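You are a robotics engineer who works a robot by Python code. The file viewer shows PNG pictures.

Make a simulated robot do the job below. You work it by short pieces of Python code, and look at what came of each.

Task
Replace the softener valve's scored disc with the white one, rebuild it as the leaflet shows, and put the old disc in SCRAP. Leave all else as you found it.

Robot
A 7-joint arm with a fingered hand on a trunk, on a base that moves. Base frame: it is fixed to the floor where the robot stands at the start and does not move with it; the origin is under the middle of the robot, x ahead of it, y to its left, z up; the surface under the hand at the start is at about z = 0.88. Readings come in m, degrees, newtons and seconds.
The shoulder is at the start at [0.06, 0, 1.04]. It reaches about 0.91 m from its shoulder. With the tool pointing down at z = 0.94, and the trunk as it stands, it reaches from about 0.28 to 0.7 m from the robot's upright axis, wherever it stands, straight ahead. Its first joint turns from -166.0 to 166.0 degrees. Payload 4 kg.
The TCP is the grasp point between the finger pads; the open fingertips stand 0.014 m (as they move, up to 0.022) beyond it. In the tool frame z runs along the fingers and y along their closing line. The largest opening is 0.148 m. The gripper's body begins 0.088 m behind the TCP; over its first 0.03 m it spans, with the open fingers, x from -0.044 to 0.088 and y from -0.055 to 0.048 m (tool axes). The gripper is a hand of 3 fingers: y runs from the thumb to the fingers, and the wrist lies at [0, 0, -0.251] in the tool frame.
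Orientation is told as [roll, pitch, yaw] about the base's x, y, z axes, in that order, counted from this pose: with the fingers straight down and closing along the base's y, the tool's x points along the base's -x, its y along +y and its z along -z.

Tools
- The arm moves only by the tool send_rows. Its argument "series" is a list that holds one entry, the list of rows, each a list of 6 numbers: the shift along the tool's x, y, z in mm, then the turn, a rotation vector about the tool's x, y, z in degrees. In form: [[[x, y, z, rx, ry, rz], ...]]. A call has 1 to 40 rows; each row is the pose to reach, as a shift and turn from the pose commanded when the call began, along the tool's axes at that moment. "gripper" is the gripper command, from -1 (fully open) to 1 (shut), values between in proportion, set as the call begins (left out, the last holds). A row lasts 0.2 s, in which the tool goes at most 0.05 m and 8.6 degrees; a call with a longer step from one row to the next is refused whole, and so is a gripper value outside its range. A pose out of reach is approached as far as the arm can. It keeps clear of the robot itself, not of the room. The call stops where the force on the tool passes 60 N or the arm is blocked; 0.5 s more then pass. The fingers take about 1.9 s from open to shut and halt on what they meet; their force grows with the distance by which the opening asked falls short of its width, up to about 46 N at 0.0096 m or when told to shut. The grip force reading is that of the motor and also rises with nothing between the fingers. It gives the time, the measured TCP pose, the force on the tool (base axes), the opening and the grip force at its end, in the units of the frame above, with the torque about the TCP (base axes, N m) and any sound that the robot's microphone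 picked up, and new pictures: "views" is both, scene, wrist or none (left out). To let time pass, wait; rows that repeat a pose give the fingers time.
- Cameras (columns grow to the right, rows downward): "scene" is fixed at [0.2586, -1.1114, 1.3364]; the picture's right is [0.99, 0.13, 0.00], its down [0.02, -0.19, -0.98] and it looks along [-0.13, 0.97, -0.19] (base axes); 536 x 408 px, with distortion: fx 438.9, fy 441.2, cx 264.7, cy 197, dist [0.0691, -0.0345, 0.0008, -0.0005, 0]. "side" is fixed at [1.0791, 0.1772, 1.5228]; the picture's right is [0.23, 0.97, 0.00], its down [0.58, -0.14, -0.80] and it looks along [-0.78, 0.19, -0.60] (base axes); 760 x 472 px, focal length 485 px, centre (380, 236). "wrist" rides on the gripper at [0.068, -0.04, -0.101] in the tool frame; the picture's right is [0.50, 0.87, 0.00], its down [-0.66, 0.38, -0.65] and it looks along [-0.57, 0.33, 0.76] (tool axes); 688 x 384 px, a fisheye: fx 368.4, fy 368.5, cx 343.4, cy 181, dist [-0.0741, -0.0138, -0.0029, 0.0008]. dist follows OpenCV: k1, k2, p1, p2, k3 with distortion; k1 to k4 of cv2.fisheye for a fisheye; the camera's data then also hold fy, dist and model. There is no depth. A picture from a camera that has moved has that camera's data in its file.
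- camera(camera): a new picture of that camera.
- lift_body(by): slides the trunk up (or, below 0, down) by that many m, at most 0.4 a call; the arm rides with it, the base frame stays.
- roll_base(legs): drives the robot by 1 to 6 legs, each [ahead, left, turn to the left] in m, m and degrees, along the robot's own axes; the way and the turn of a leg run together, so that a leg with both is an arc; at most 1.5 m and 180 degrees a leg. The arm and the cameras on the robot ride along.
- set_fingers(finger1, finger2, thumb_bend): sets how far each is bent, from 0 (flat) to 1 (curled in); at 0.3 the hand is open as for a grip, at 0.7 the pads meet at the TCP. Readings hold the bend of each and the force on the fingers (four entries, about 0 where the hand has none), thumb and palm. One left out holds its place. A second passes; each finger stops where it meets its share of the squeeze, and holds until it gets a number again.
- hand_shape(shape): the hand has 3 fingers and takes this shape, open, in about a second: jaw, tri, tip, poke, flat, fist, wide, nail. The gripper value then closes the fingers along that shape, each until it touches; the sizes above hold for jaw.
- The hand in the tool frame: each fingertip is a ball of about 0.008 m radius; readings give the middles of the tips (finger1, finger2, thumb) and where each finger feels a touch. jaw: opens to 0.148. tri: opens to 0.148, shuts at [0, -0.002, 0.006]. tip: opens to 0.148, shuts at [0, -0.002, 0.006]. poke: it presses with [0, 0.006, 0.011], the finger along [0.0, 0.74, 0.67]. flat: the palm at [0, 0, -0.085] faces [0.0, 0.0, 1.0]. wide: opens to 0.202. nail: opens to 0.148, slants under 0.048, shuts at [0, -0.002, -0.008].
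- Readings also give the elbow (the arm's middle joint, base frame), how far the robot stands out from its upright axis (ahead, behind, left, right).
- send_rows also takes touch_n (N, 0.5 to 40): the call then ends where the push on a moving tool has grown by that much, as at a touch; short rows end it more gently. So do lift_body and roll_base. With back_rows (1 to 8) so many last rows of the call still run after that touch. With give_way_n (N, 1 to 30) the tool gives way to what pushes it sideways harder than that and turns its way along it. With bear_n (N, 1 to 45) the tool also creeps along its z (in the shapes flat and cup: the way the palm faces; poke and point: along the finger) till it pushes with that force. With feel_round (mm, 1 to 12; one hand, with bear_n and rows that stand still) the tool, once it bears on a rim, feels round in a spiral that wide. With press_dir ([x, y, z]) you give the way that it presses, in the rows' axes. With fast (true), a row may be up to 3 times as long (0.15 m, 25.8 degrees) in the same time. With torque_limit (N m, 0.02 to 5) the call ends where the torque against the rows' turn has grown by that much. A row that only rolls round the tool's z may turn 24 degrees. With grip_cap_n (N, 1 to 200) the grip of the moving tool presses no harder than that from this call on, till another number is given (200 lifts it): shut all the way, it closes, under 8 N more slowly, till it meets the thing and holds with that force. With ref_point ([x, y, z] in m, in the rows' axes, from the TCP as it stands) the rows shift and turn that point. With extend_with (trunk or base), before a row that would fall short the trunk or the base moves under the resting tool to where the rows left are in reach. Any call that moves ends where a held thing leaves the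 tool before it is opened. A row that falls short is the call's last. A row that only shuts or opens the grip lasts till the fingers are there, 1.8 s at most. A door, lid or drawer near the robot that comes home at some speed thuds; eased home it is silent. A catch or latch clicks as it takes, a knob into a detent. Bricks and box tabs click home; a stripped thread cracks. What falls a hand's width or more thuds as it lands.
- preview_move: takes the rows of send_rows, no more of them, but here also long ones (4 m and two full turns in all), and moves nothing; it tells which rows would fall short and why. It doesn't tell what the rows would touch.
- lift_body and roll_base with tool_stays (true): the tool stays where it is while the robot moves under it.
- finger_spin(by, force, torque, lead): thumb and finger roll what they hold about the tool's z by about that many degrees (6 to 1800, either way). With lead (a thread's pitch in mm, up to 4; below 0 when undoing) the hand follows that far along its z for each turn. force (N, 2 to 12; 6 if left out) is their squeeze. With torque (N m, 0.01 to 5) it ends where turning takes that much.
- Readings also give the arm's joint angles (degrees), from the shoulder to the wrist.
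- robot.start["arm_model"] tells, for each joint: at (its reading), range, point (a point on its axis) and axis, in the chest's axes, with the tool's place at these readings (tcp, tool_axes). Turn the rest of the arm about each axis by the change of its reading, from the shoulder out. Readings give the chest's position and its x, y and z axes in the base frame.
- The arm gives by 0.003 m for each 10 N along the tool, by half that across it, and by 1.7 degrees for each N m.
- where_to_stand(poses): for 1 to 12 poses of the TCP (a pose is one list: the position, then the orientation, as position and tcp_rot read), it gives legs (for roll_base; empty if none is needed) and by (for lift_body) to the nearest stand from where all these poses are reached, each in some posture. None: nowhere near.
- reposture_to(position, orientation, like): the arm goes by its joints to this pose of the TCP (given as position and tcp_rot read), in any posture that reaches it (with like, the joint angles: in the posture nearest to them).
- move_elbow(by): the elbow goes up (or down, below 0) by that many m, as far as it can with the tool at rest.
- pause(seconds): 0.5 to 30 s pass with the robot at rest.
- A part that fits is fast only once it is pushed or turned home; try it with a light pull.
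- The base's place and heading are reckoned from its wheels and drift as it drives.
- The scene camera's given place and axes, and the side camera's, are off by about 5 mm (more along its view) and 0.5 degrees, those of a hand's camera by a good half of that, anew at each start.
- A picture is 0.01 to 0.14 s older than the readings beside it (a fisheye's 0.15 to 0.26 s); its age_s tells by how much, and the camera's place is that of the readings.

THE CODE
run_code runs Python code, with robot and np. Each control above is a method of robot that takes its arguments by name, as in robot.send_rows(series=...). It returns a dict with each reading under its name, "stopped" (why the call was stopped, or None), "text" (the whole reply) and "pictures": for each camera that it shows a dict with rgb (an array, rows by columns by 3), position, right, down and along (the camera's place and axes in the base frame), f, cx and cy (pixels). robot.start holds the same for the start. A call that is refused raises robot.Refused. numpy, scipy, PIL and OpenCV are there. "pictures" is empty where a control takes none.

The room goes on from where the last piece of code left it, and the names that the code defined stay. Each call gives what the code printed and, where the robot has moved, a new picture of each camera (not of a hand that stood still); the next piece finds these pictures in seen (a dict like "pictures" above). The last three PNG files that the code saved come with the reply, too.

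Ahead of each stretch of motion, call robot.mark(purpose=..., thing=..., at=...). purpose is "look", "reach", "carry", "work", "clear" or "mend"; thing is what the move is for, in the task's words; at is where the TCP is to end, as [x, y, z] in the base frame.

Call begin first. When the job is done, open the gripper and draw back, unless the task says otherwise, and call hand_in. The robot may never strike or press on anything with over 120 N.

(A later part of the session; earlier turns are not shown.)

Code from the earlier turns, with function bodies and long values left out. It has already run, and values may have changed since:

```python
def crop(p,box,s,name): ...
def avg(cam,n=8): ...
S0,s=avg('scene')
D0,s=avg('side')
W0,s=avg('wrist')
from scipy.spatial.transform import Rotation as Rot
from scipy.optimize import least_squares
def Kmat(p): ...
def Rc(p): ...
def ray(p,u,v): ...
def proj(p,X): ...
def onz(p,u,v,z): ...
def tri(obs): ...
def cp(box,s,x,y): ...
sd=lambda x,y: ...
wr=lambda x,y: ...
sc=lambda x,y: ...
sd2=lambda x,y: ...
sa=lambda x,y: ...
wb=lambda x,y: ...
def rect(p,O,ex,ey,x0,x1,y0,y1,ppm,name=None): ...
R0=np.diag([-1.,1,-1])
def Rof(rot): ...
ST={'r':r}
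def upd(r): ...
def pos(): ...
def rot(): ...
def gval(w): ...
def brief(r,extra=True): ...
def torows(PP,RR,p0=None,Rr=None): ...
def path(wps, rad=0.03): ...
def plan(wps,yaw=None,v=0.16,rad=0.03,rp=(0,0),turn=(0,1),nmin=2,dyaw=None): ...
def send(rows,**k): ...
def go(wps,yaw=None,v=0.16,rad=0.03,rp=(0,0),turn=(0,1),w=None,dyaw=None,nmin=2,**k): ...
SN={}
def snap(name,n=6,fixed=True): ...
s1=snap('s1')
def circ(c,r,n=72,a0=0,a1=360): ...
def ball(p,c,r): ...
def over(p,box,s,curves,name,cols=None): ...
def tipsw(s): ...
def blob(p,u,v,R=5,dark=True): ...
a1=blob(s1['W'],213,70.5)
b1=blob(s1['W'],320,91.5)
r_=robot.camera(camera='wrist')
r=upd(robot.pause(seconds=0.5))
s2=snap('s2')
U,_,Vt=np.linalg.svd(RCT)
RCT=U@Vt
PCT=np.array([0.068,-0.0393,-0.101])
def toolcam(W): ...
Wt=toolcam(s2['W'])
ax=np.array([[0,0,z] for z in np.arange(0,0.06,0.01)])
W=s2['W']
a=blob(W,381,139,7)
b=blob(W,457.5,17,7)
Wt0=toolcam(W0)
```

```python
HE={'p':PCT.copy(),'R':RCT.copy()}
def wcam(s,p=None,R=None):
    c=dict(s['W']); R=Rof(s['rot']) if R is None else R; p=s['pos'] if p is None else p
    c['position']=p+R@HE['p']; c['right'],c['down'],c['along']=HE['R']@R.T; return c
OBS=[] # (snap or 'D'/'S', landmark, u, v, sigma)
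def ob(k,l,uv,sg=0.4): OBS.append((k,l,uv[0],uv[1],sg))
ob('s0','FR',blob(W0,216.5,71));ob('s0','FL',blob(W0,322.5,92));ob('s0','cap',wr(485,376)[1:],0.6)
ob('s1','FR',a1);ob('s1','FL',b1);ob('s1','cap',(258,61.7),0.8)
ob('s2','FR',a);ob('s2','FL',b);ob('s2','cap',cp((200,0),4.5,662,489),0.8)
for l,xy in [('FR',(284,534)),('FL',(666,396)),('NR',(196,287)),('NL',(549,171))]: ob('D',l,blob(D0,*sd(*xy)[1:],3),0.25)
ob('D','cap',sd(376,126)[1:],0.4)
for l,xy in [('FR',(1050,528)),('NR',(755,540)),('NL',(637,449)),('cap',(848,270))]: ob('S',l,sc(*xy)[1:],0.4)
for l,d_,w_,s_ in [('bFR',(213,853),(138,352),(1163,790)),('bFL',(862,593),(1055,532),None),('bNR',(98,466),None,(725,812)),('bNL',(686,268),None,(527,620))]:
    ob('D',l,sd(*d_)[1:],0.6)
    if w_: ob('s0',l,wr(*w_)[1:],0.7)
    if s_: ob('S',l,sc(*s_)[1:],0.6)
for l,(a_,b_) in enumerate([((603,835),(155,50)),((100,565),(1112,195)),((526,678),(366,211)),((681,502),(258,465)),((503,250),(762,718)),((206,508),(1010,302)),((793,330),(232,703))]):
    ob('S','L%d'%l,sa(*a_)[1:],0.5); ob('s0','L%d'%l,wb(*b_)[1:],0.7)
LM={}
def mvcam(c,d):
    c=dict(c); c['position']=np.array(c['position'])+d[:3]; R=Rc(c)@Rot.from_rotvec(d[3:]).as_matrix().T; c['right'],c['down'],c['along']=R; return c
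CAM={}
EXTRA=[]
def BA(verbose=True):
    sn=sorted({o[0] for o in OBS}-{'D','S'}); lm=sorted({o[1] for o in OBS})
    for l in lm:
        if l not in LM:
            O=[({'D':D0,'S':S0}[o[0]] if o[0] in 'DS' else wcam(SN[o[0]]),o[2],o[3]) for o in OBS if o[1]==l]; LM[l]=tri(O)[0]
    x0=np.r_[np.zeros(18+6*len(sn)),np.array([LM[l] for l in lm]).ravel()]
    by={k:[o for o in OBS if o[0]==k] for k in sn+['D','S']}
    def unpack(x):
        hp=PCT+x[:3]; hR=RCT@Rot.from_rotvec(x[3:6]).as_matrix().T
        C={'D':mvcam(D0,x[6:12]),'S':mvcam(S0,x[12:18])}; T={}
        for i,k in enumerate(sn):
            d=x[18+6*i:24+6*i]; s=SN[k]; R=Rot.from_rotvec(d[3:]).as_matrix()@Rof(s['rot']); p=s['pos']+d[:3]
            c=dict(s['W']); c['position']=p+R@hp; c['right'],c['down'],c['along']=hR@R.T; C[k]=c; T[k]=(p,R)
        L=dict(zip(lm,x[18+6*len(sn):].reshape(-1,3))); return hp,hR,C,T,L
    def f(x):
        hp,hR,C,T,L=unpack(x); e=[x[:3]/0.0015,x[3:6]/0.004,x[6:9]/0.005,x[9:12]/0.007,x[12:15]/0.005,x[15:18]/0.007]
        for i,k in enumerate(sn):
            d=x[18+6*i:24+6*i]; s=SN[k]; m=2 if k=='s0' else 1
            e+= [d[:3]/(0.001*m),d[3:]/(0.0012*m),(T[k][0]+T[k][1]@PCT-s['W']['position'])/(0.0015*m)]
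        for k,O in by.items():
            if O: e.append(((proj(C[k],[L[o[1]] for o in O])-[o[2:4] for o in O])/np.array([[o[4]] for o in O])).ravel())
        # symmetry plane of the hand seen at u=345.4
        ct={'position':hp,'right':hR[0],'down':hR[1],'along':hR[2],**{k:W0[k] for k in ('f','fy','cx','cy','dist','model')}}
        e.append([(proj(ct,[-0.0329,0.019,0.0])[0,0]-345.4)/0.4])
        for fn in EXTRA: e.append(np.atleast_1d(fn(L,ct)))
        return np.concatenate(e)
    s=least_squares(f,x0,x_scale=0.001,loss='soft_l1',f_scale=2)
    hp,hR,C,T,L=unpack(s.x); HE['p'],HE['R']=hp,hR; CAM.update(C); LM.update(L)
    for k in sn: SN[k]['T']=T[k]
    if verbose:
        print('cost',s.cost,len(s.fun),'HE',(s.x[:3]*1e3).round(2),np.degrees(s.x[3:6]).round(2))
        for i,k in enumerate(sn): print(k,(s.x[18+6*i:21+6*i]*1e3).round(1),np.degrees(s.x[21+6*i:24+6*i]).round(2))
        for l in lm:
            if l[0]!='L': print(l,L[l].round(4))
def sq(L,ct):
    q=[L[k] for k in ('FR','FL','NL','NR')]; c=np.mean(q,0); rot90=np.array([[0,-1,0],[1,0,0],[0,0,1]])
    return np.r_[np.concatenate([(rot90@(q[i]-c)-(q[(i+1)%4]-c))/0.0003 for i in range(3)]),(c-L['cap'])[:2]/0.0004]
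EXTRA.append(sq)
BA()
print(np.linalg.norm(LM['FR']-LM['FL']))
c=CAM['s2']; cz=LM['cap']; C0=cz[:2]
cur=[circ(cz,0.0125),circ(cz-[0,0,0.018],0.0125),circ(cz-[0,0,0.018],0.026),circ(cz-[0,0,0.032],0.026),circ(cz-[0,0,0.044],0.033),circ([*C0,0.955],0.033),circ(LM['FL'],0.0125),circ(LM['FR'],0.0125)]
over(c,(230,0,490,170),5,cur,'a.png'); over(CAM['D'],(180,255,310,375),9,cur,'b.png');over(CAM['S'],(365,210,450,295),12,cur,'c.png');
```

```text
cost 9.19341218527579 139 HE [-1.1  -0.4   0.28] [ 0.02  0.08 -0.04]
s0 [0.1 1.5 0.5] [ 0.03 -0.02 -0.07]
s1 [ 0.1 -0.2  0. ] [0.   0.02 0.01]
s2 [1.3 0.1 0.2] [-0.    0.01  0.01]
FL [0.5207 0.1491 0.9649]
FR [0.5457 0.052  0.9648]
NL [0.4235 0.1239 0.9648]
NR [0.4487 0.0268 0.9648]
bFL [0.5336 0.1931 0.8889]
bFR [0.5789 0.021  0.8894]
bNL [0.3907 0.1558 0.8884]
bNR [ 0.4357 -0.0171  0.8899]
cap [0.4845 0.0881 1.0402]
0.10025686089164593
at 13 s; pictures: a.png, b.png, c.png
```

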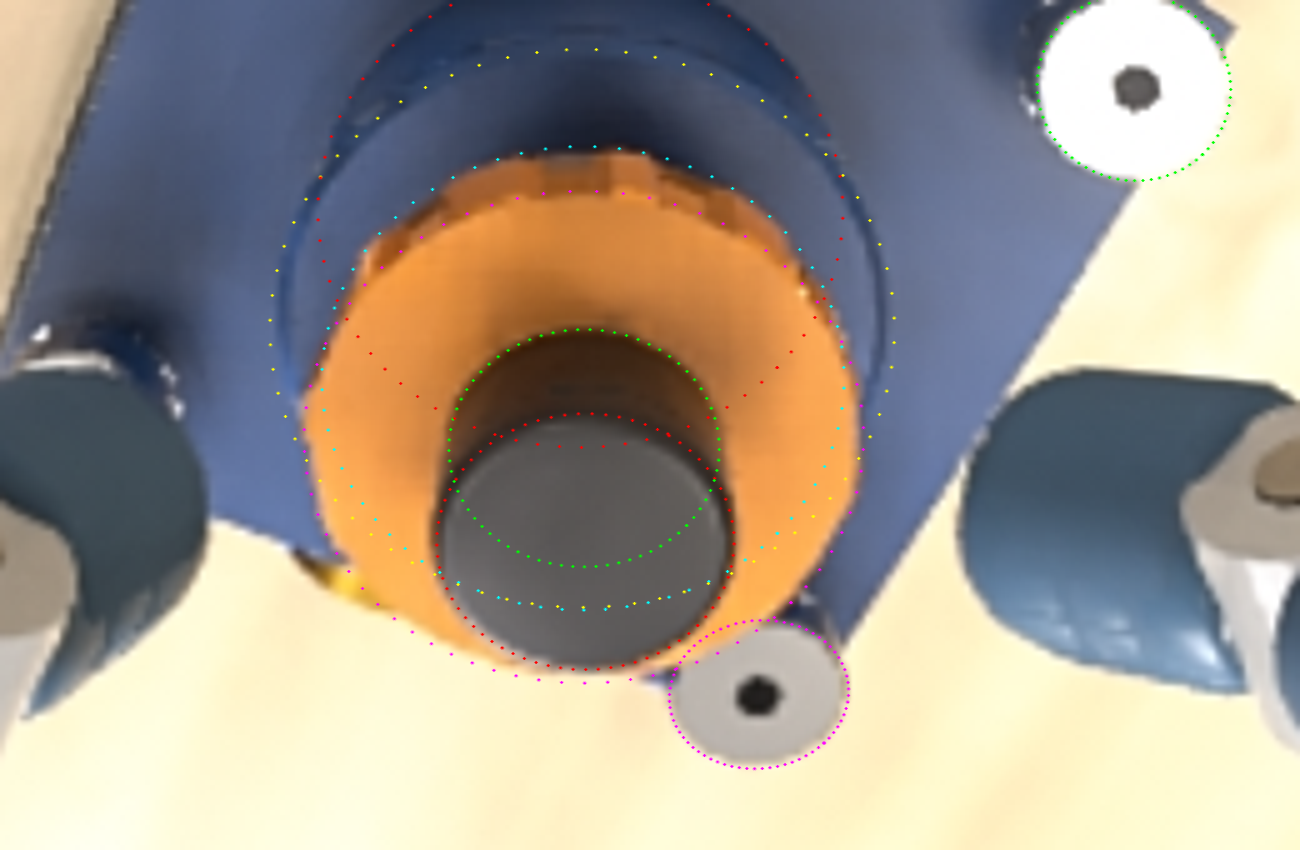

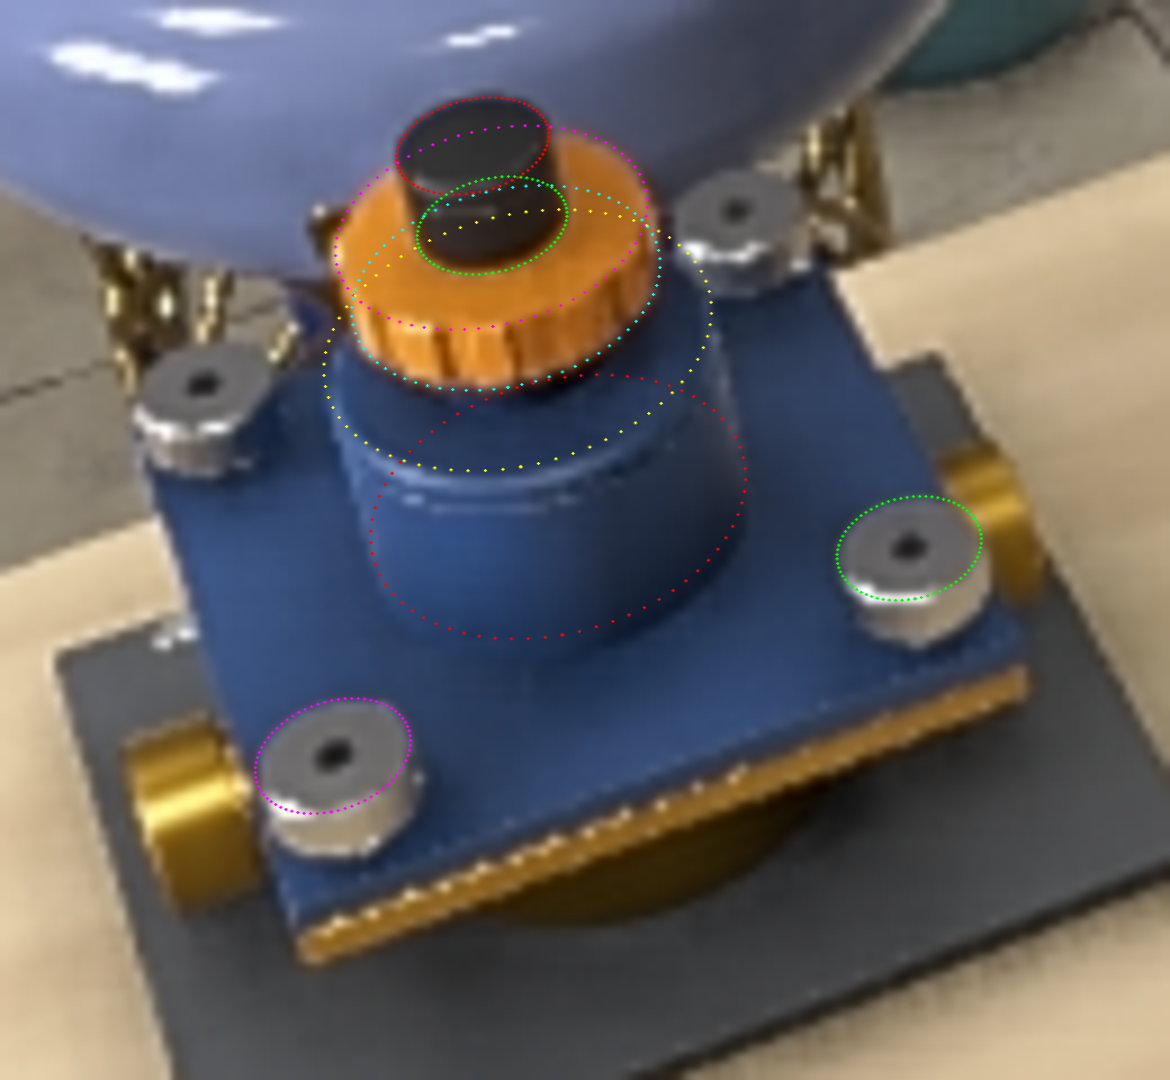

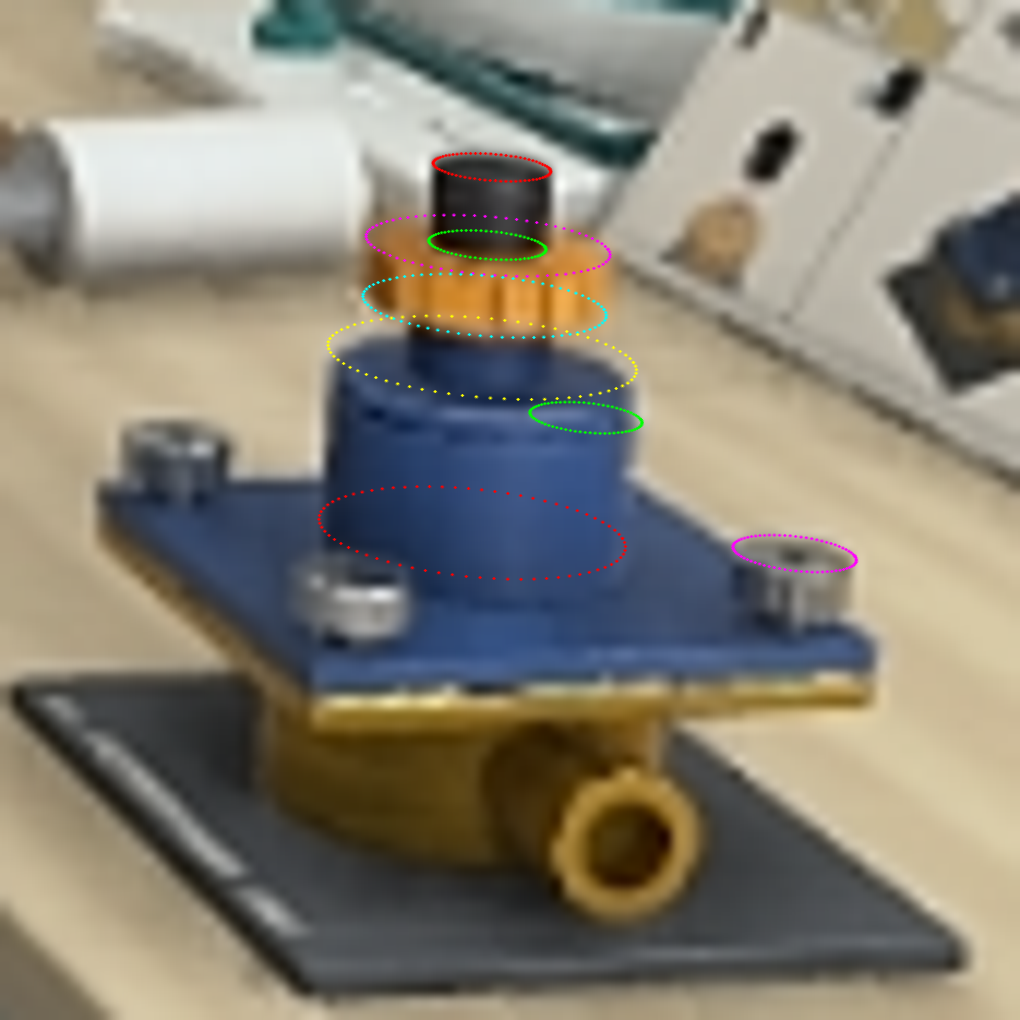

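```python
CM={'p':SN['s2']['T'][0].copy(),'rot':np.array([0.,-0.05,-81.15]),'P':0.5e-3**2}
def pos(): return CM['p'].copy()
def rot(): return CM['rot'].copy()
def eul(R): return Rot.from_matrix(R@R0).as_euler('xyz',degrees=True)
def wrap(a): return (np.array(a)+180)%360-180
def meas(r):
    m=np.array(r['position'],float)
    cw=robot.camera(camera='wrist')['pictures']['wrist']['position']-Rof(r['tcp_rot'])@PCT
    return 0.6*m+0.4*cw
def fuse(r,dist,keepz=True):
    m=meas(r); 
    if dist>0.004:
        CM['P']+=(0.0002+0.003*dist)**2; K=CM['P']/(CM['P']+0.0009**2); CM['P']*=1-K
        e=m-CM['p']; CM['p']=CM['p']+K*e
        CM['rot']=wrap(CM['rot']+0.3*wrap(np.array(r['tcp_rot'])-CM['rot']))
    if not keepz: CM['p'][2]=m[2]
    return m
def send(rows,free=True,**k):
    p0,R_=pos(),Rof(rot())
    r=upd(robot.send_rows(series=[rows],**k)); brief(r)
    l=np.array(rows[-1],float); d=R_@l[:3]/1000
    odd=any(x in k for x in('give_way_n','feel_round','back_rows'))
    vert=all(abs(x[0])<0.3 and abs(x[1])<0.3 for x in rows)
    if r['stopped'] or odd:
        m=meas(r)
        if vert and not odd: CM['p'][2]=m[2]
        else: CM['p']=m; CM['P']=0.0009**2
        if odd or np.abs(l[3:]).max()>0.5: CM['rot']=np.array(r['tcp_rot'],float)
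    else:
        CM['p']=p0+d; CM['rot']=eul(R_@Rot.from_rotvec(l[3:],degrees=True).as_matrix())
        m=fuse(r,np.linalg.norm(d)+0.001*np.linalg.norm(l[3:]) if free else 0,'bear_n' not in k)
    print('   est',CM['p'].round(4),CM['rot'].round(1),'meas-est mm',((m-CM['p'])*1e3).round(1))
    return r
def go(wps,yaw=None,v=0.16,rad=0.03,rp=(0,0),turn=(0,1),w=None,dyaw=None,nmin=2,hold=0,**k):
    rows=plan(wps,yaw,v,rad,rp,turn,nmin,dyaw); rows+= [rows[-1]]*hold
    if w is not None: k['gripper']=gval(w)
    return send(rows,**k)
def snap(name,n=6,fixed=True):
    W,_=avg('wrist',n); d={'W':W,'pos':pos(),'rot':rot(),'tips':np.array(ST['r']['fingertips']),'r':ST['r']}
    if fixed: d['D'],_=avg('side',3); d['S'],_=avg('scene',3)
    SN[name]=d; return d
Z=[0,0,0,0,0,0]
def shut(cap,**k): return send([Z],gripper=1.0,grip_cap_n=cap,**k)
def opento(w,**k): return send([Z],gripper=gval(w),**k)
AX=np.array([0.4846,0.0880])
robot.mark(purpose='reach',thing='black cap',at=[*AX,1.040])
r=go([[*AX,1.040]],v=0.07,w=0.042,hold=1)
s3=snap('s3')
r=shut(20); print(r['text'])
s4=snap('s4')
crop(s3['W'],(230,30,460,260),4,'a.png');crop(s4['W'],(230,30,460,260),4,'b.png');crop(s4['S'],(360,170,460,300),8,'c.png')
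```

```text
t=13.8 pos=[0.4847, 0.089, 1.0393] rot=[0.0, -0.1, -81.1] F=[-0.6, -0.1, -0.4] T=[-0.01, -0.01, 0.03] w=0.0422 gf=0.1 ff=[0.1, 0.0, 0.1, 0.0, 0.0, 0.1] j7=-39.4 stopped=None
   | joints allow a turn about the tool's z of: [240.0, -170.0]
   est [0.4848 0.0883 1.0399] [  0.   -0.  -81.1] meas-est mm [ 0.5  0.6 -0.3]
t=15.3 pos=[0.4832, 0.0887, 1.0394] rot=[-0.1, 0.0, -81.1] F=[-2.3, 0.3, -0.4] T=[0.01, 0.04, 0.03] w=0.0204 gf=20.0 ff=[13.2, 13.6, 0.0, 0.0, 16.4, 0.0] j7=-39.5 stopped=None
   | mean force: [-0.47, -0.05, 0.13]
   | touch: [[0.011, 0.0086, 0.005], [-0.0112, 0.0063, 0.0043], [0.0009, -0.0118, 0.0054]]
   | joints allow a turn about the tool's z of: [240.0, -170.0]
   est [0.4848 0.0883 1.0399] [  0.   -0.  -81.1] meas-est mm [-1.2  0.3 -0.5]
time: 15.3
position: [0.4832, 0.0887, 1.0394]
tcp_rot: [-0.1, 0.0, -81.1]
ft_force: [-2.3, 0.3, -0.4]
mean force: [-0.47, -0.05, 0.13]
ft_torque: [0.01, 0.04, 0.03]
grip_width: 0.0204
grasp_force: 20.0
shape: tip
bend: [0.65, 0.65, 0.65]
finger forces: [13.2, 13.6, 0.0, 0.0, 16.4, 0.0]
fingertips: [[0.0159, 0.0095, 0.0056], [-0.0162, 0.0092, 0.005], [-0.0004, -0.0162, 0.0061]]
touch: [[0.011, 0.0086, 0.005], [-0.0112, 0.0063, 0.0043], [0.0009, -0.0118, 0.0054]]
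joint angles: [34.3, 32.4, -11.2, 81.2, 6.3, 67.1, -39.5]
elbow: [0.2164, 0.2452, 1.3854]
joints allow a turn about the tool's z of: [240.0, -170.0]
trunk travel left (down, up): [-0.555, 0.035]
robot x, y, heading: [-0.0392, 0.3038, 15.8]
stands out: [0.502, 0.306, 0.342, 0.406]
chest position: [-0.0403, 0.3014, 1.1177]
chest axes: [[0.963, 0.2695, 0.0001], [-0.2695, 0.963, 0.0], [-0.0001, -0.0001, 1.0]]
at 15 s; pictures: scene, wrist, side, a.png, b.png, c.png
```

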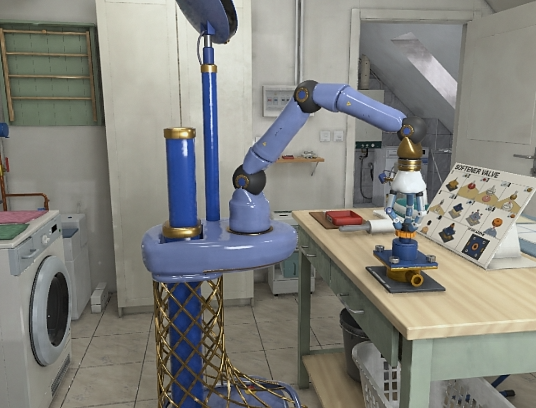

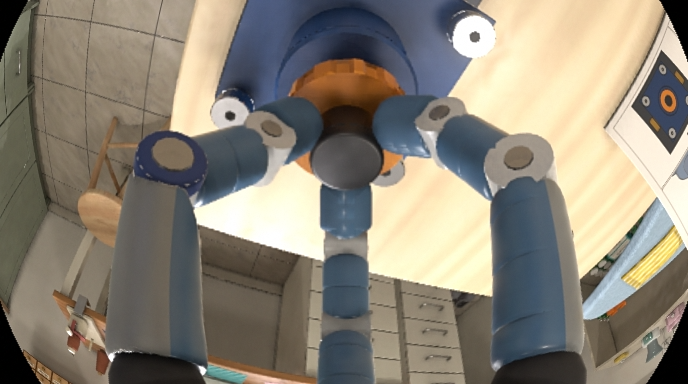

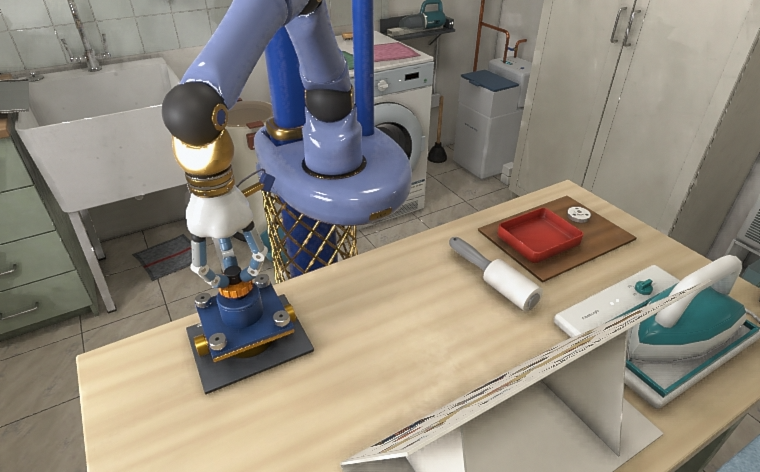

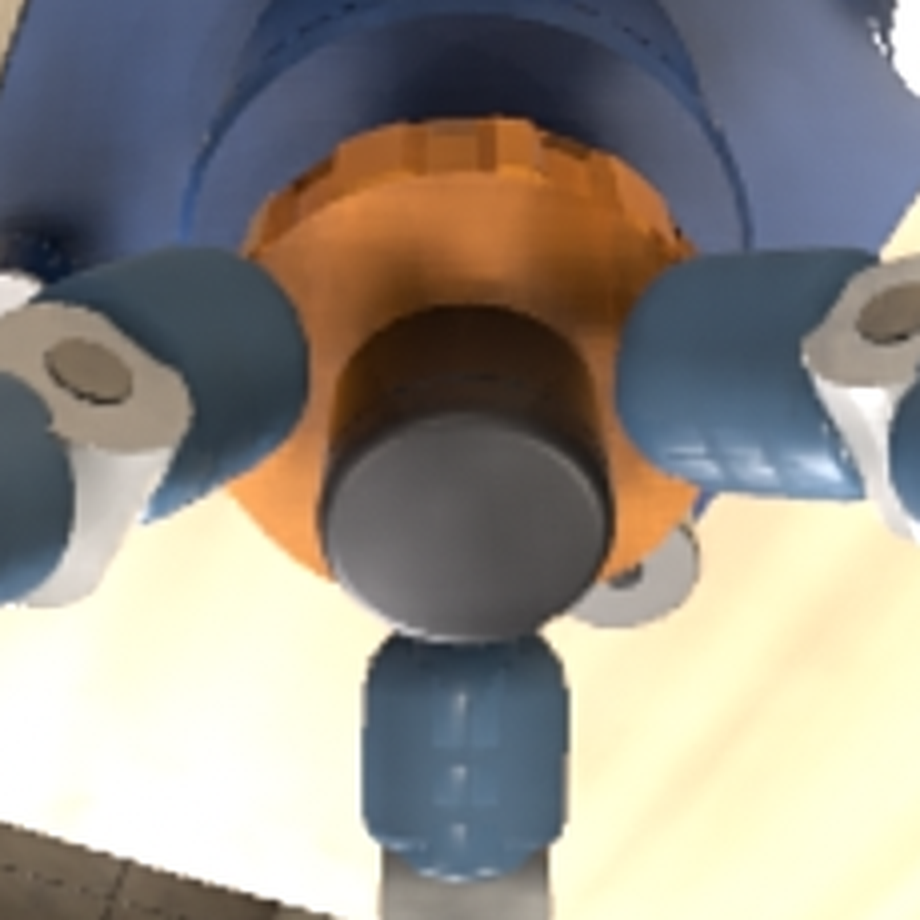

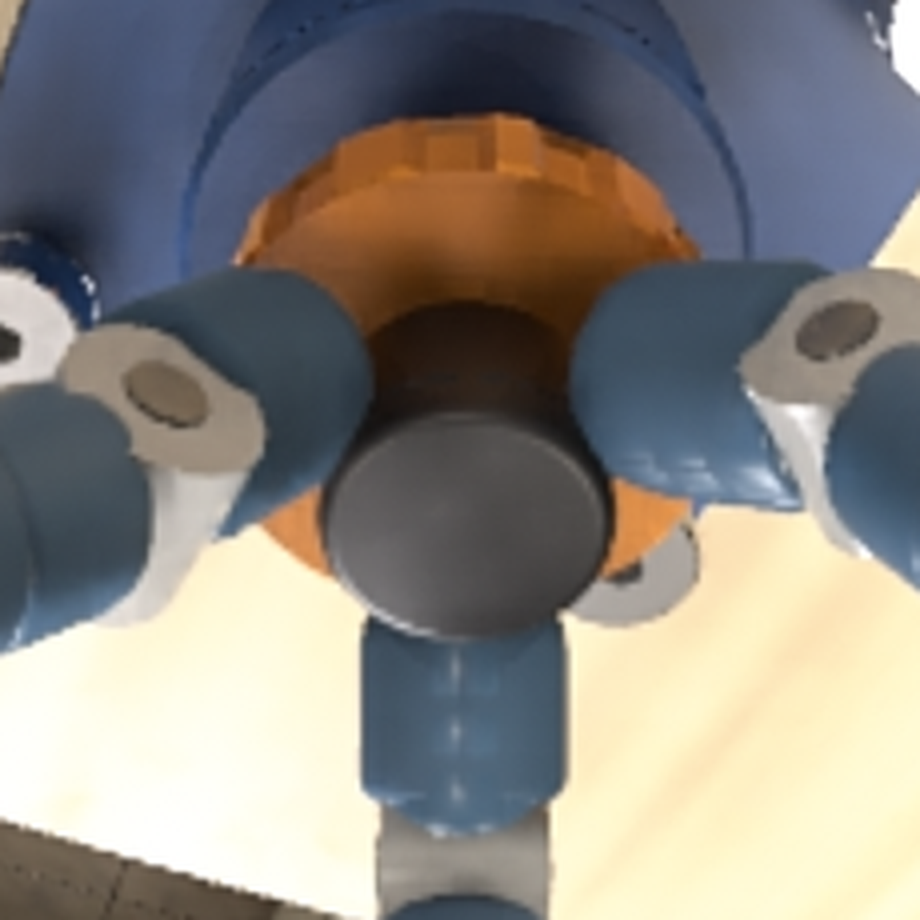

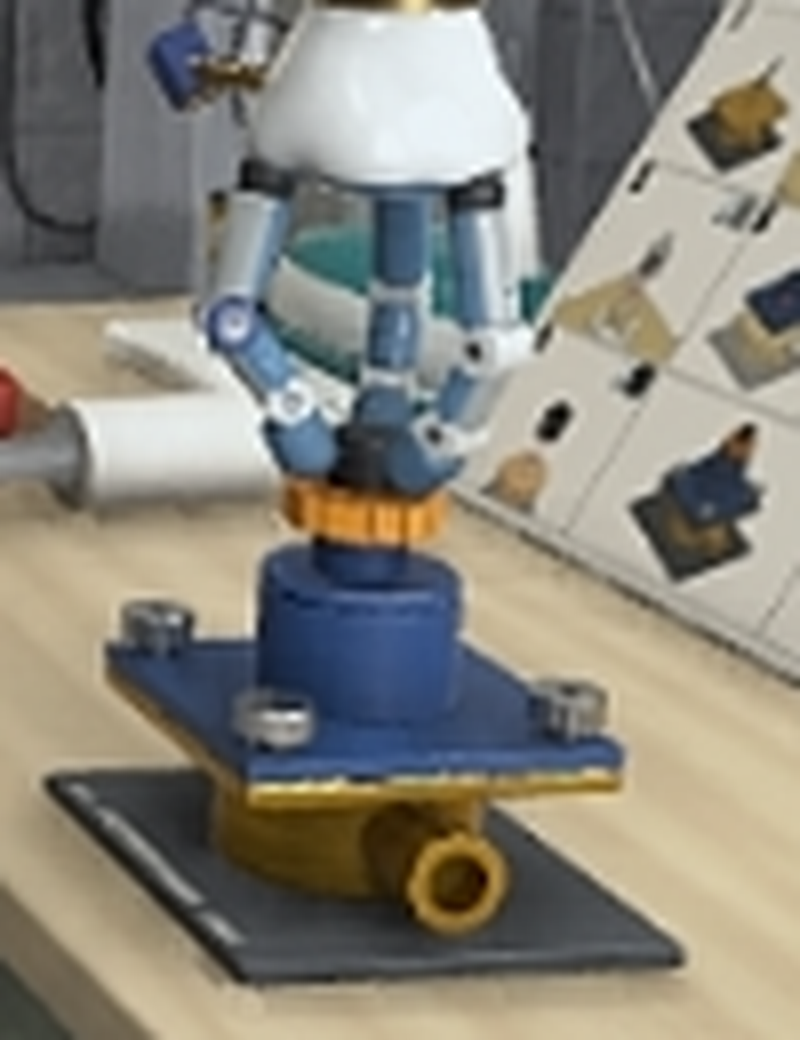

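```python
robot.mark(purpose='work',thing='black cap',at=[*AX,1.062])
r=send([[0,0,-z,0,0,0] for z in (1.5,3,4.5,6,8,10,14,18,22)],touch_n=10)
s5=snap('s5')
crop(s5['W'],(230,30,460,260),4,'a.png');crop(s5['S'],(360,170,460,300),8,'c.png')
```

```text
t=17.5 pos=[0.4842, 0.0877, 1.0619] rot=[0.0, -0.1, -81.1] F=[0.8, -1.1, 1.1] T=[-0.04, 0.01, -0.02] w=0.0203 gf=19.7 ff=[17.5, 19.0, 0.0, 0.1, 18.4, 0.0] j7=-39.2 stopped=None
   | touch: [[0.0107, 0.0079, 0.0041], [-0.0111, 0.0068, 0.0036], [0.0001, -0.011, 0.0051]]
   | joints allow a turn about the tool's z of: [240.0, -170.0]
   | heard: pop
   est [0.4847 0.0883 1.0621] [  0.   -0.1 -81.1] meas-est mm [-0.3  0.   0.6]
at 18 s; pictures: scene, wrist, side, a.png, c.png
```

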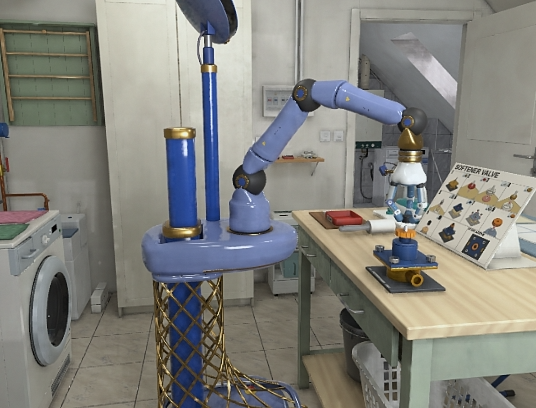

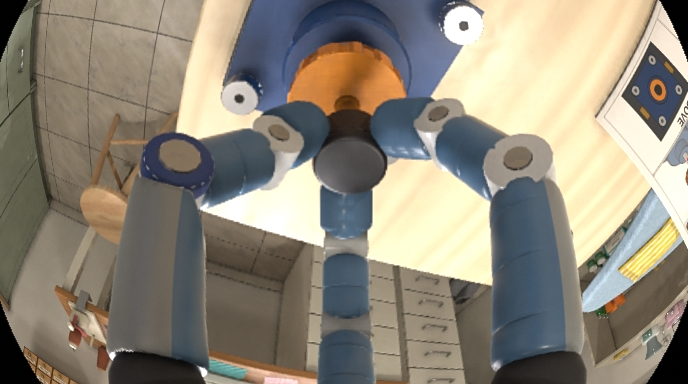

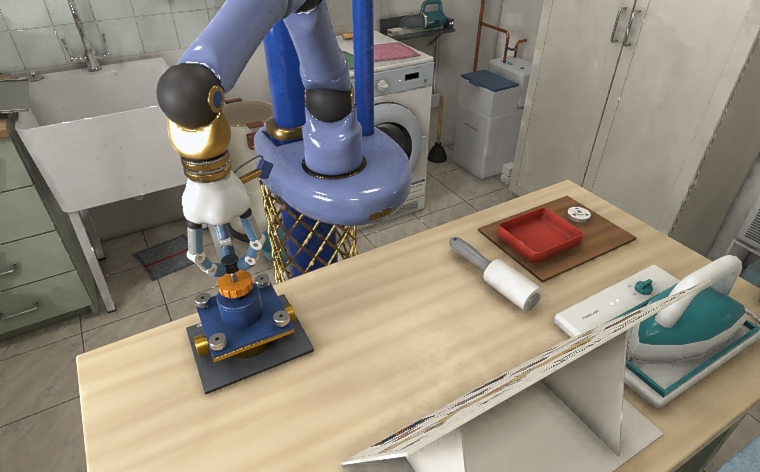

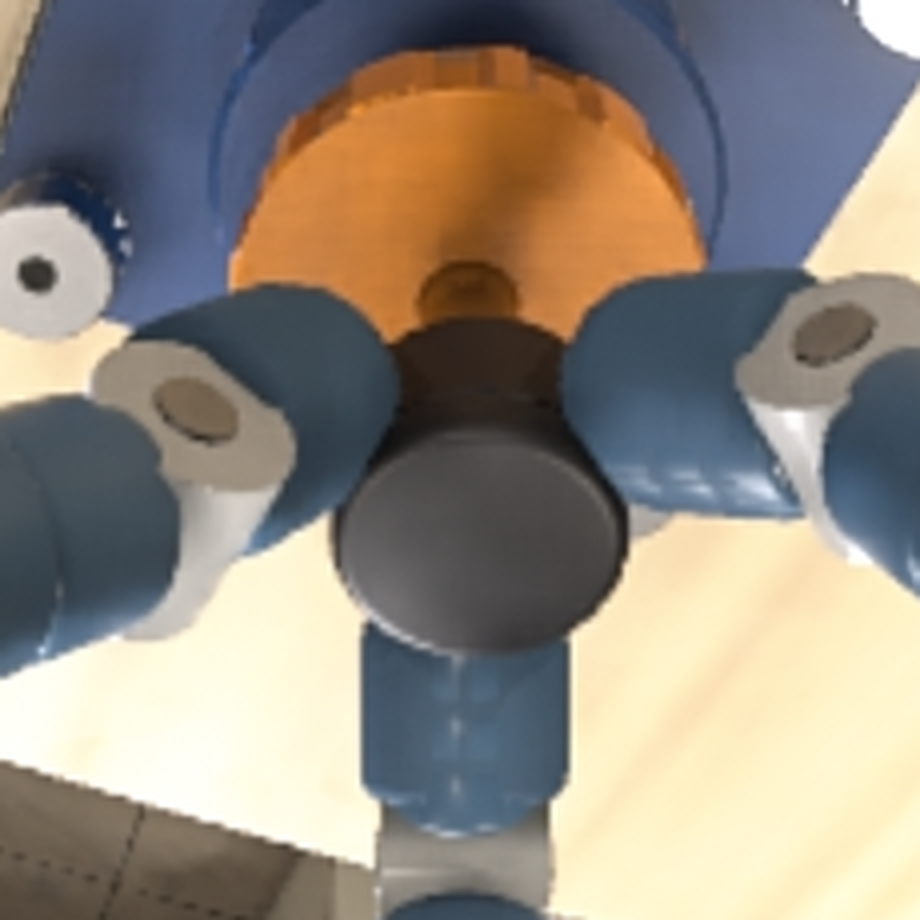

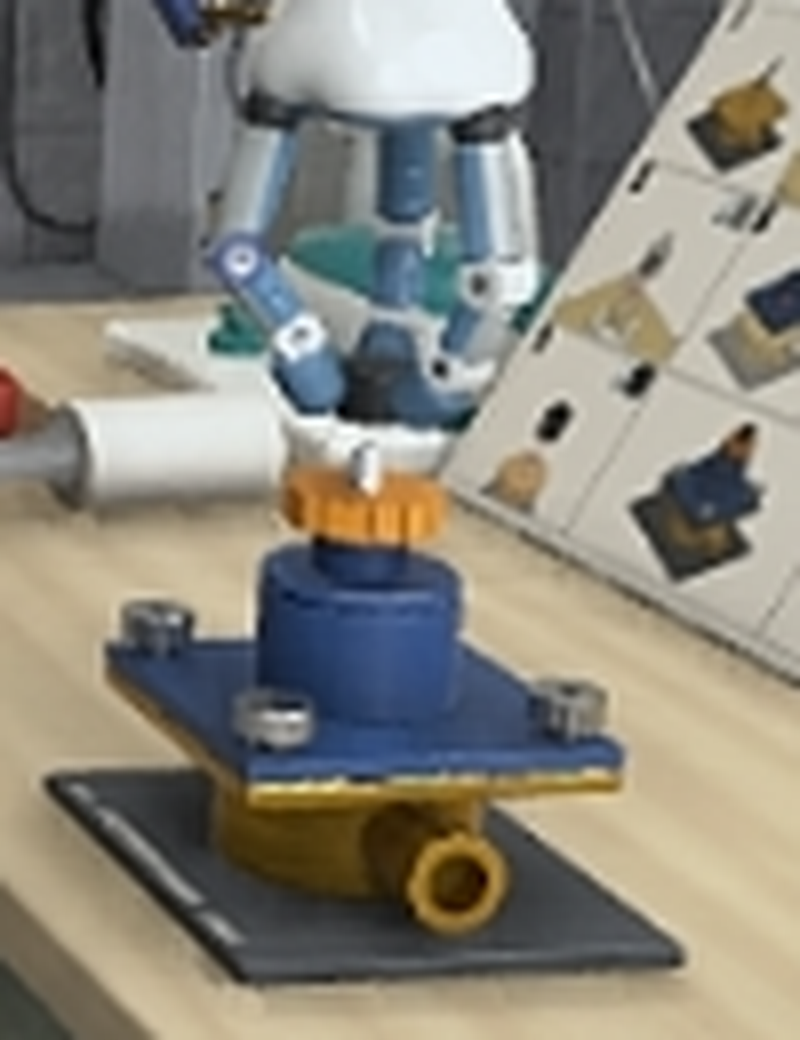

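```python
NV=np.array([0.959,0.283]);TV=np.array([-0.283,0.959])
def nt(n,t): return n*NV+t*TV
SPOT={'cap':nt(0.44,0.285),'knob':nt(0.53,0.29),'n1':nt(0.64,0.225),'n2':nt(0.57,0.21),'n3':nt(0.50,0.20),'n4':nt(0.43,0.20),'cover':nt(0.665,0.10),'spring':nt(0.44,0.12),'washer':nt(0.515,0.12)}
def down(d,step=2.0,f=3,**k):
    zs=list(np.arange(step,d*1000+1e-6,step))
    return send([[0,0,float(z),0,0,0] for z in zs],touch_n=f,**k)
s=SPOT['cap']
robot.mark(purpose='carry',thing='black cap',at=[*s,0.901])
r=go([[*AX,1.072],[*(AX*0.45+s*0.55),1.05],[*s,0.97],[*s,0.911]],v=0.2,rad=[0.01,0.08,0.04])
r=down(0.016,f=2.5)
s6=snap('s6')
crop(s6['W'],(230,30,460,260),4,'a.png');crop(s6['D'],(330,230,480,380),6,'c.png')
```

```text
t=20.8 pos=[0.3405, 0.3969, 0.9107] rot=[0.0, -0.1, -81.1] F=[0.3, -0.5, -0.5] T=[0.0, 0.02, -0.03] w=0.0206 gf=20.0 ff=[18.5, 20.4, 0.0, 0.0, 18.1, 0.1] j7=5.5 stopped=None
   | touch: [[0.0112, 0.0082, 0.0036], [-0.0121, 0.0067, 0.0056], [0.0001, -0.0109, 0.0048]]
   | joints allow a turn about the tool's z of: [230.0, -240.0]
   est [0.3413 0.3976 0.911 ] [  0.   -0.  -81.1] meas-est mm [-0.  -0.1 -0. ]
t=23.1 pos=[0.3404, 0.3981, 0.8959] rot=[0.0, -0.1, -81.1] F=[-0.1, -0.8, 2.4] T=[0.05, 0.0, 0.01] w=0.0209 gf=20.2 ff=[19.4, 20.8, 0.0, 0.0, 18.3, 0.1] j7=5.4 stopped=stopped in row 8: the force on the tool changed by as much as was asked; the commanded pose now lies on the row's line, as far along as the tool got
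   | touch: [[0.011, 0.0083, 0.0037], [-0.0115, 0.0085, 0.0035], [0.0006, -0.0094, 0.005]]
   | joints allow a turn about the tool's z of: [230.0, -240.0]
   | stopped in row 8: the force on the tool changed by as much as was asked; the commanded pose now lies on the row's line, as far along as the tool got
   est [0.3413 0.3976 0.8964] [  0.   -0.  -81.1] meas-est mm [-0.4  0.6  0. ]
at 23 s; pictures: scene, wrist, side, a.png, c.png
```

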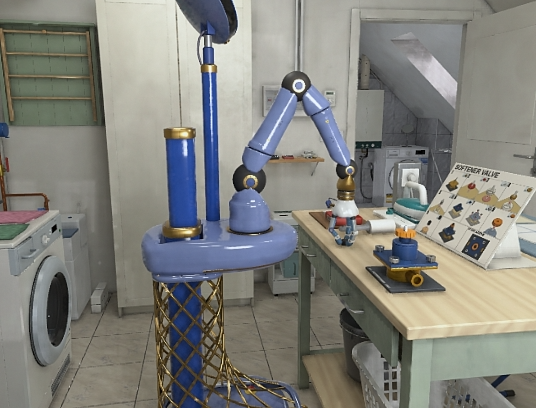

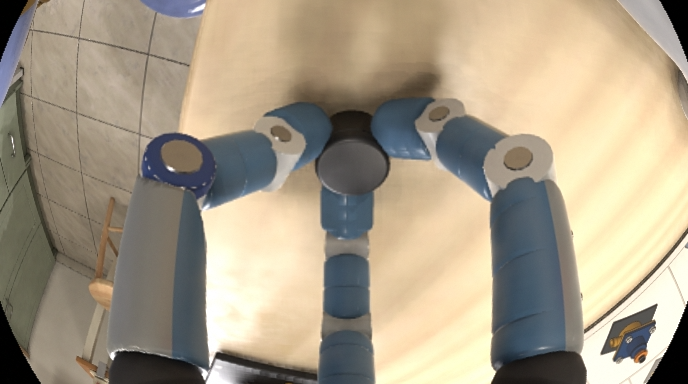

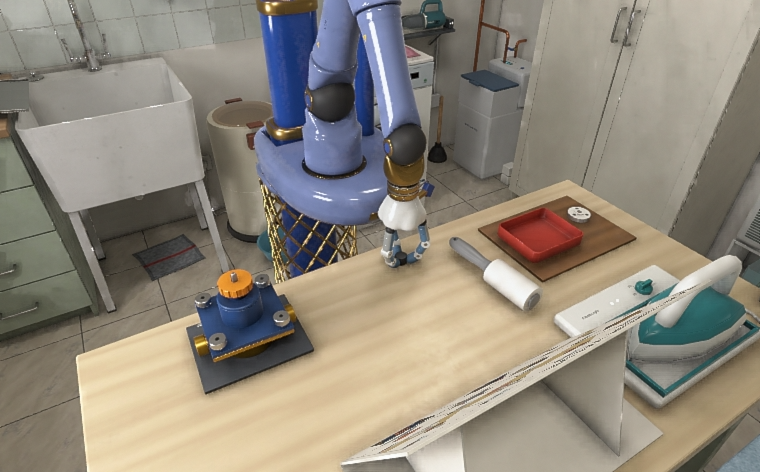

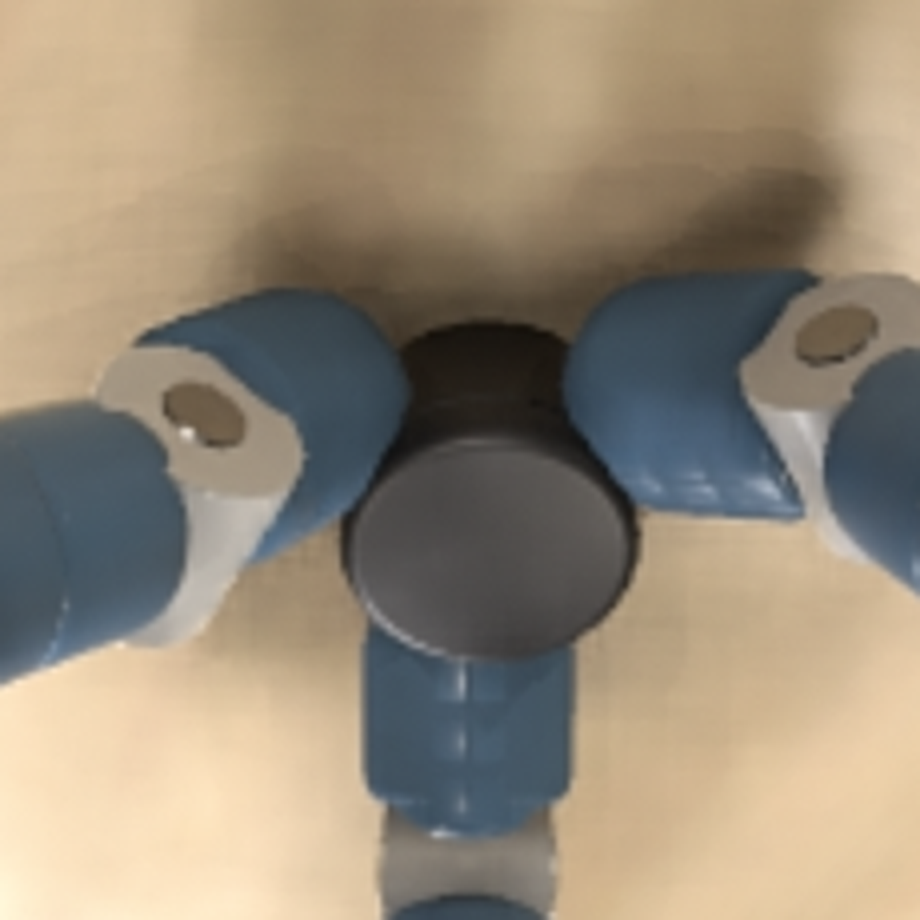

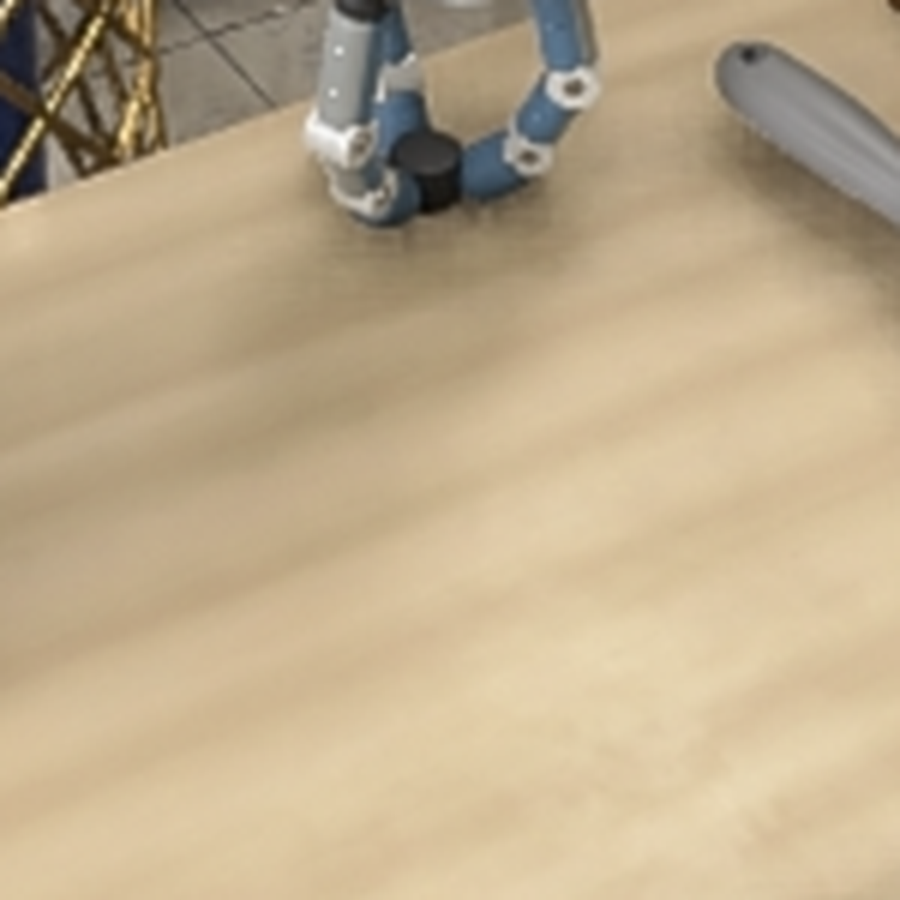

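```python
robot.mark(purpose='clear',thing='black cap',at=[*SPOT['cap'],0.897])
r=opento(0.042)
PUT={'cap':snap('put_cap')}
s=pos()[:2]
robot.mark(purpose='reach',thing='orange knob',at=[*AX,1.021])
r=go([[*s,0.97],[*(AX*0.45+s*0.55),1.06],[*AX,1.075],[*AX,1.021]],v=0.2,rad=[0.04,0.08,0.025],w=0.072,hold=1)
s7=snap('s7')
crop(PUT['cap']['W'],(230,30,460,260),4,'a.png');crop(s7['W'],(200,30,490,290),4,'b.png');crop(s7['S'],(360,170,460,300),8,'c.png')
```

```text
t=24.3 pos=[0.3404, 0.3981, 0.8955] rot=[0.0, -0.1, -81.1] F=[0.2, -0.3, 0.0] T=[0.02, 0.0, -0.02] w=0.0419 gf=0.0 ff=[0.0, 0.1, 0.0, 0.0, 0.1, 0.1] j7=5.5 stopped=None
   | mean force: [0.06, -0.02, 0.99]
   | joints allow a turn about the tool's z of: [230.0, -240.0]
   est [0.3413 0.3976 0.8964] [  0.   -0.  -81.1] meas-est mm [-0.4  0.6 -0.4]
t=27.9 pos=[0.4838, 0.0881, 1.0198] rot=[0.0, -0.1, -81.1] F=[-0.3, 0.3, -0.8] T=[0.02, 0.0, 0.01] w=0.0716 gf=0.1 ff=[0.0, 0.1, 0.1, 0.1, 0.0, 0.0] j7=-39.9 stopped=None
   | joints allow a turn about the tool's z of: [240.0, -170.0]
   est [0.4847 0.0879 1.0207] [  0.   -0.  -81.1] meas-est mm [ 0.  -0.  -0.1]
at 28 s; pictures: scene, wrist, side, a.png, b.png, c.png
```

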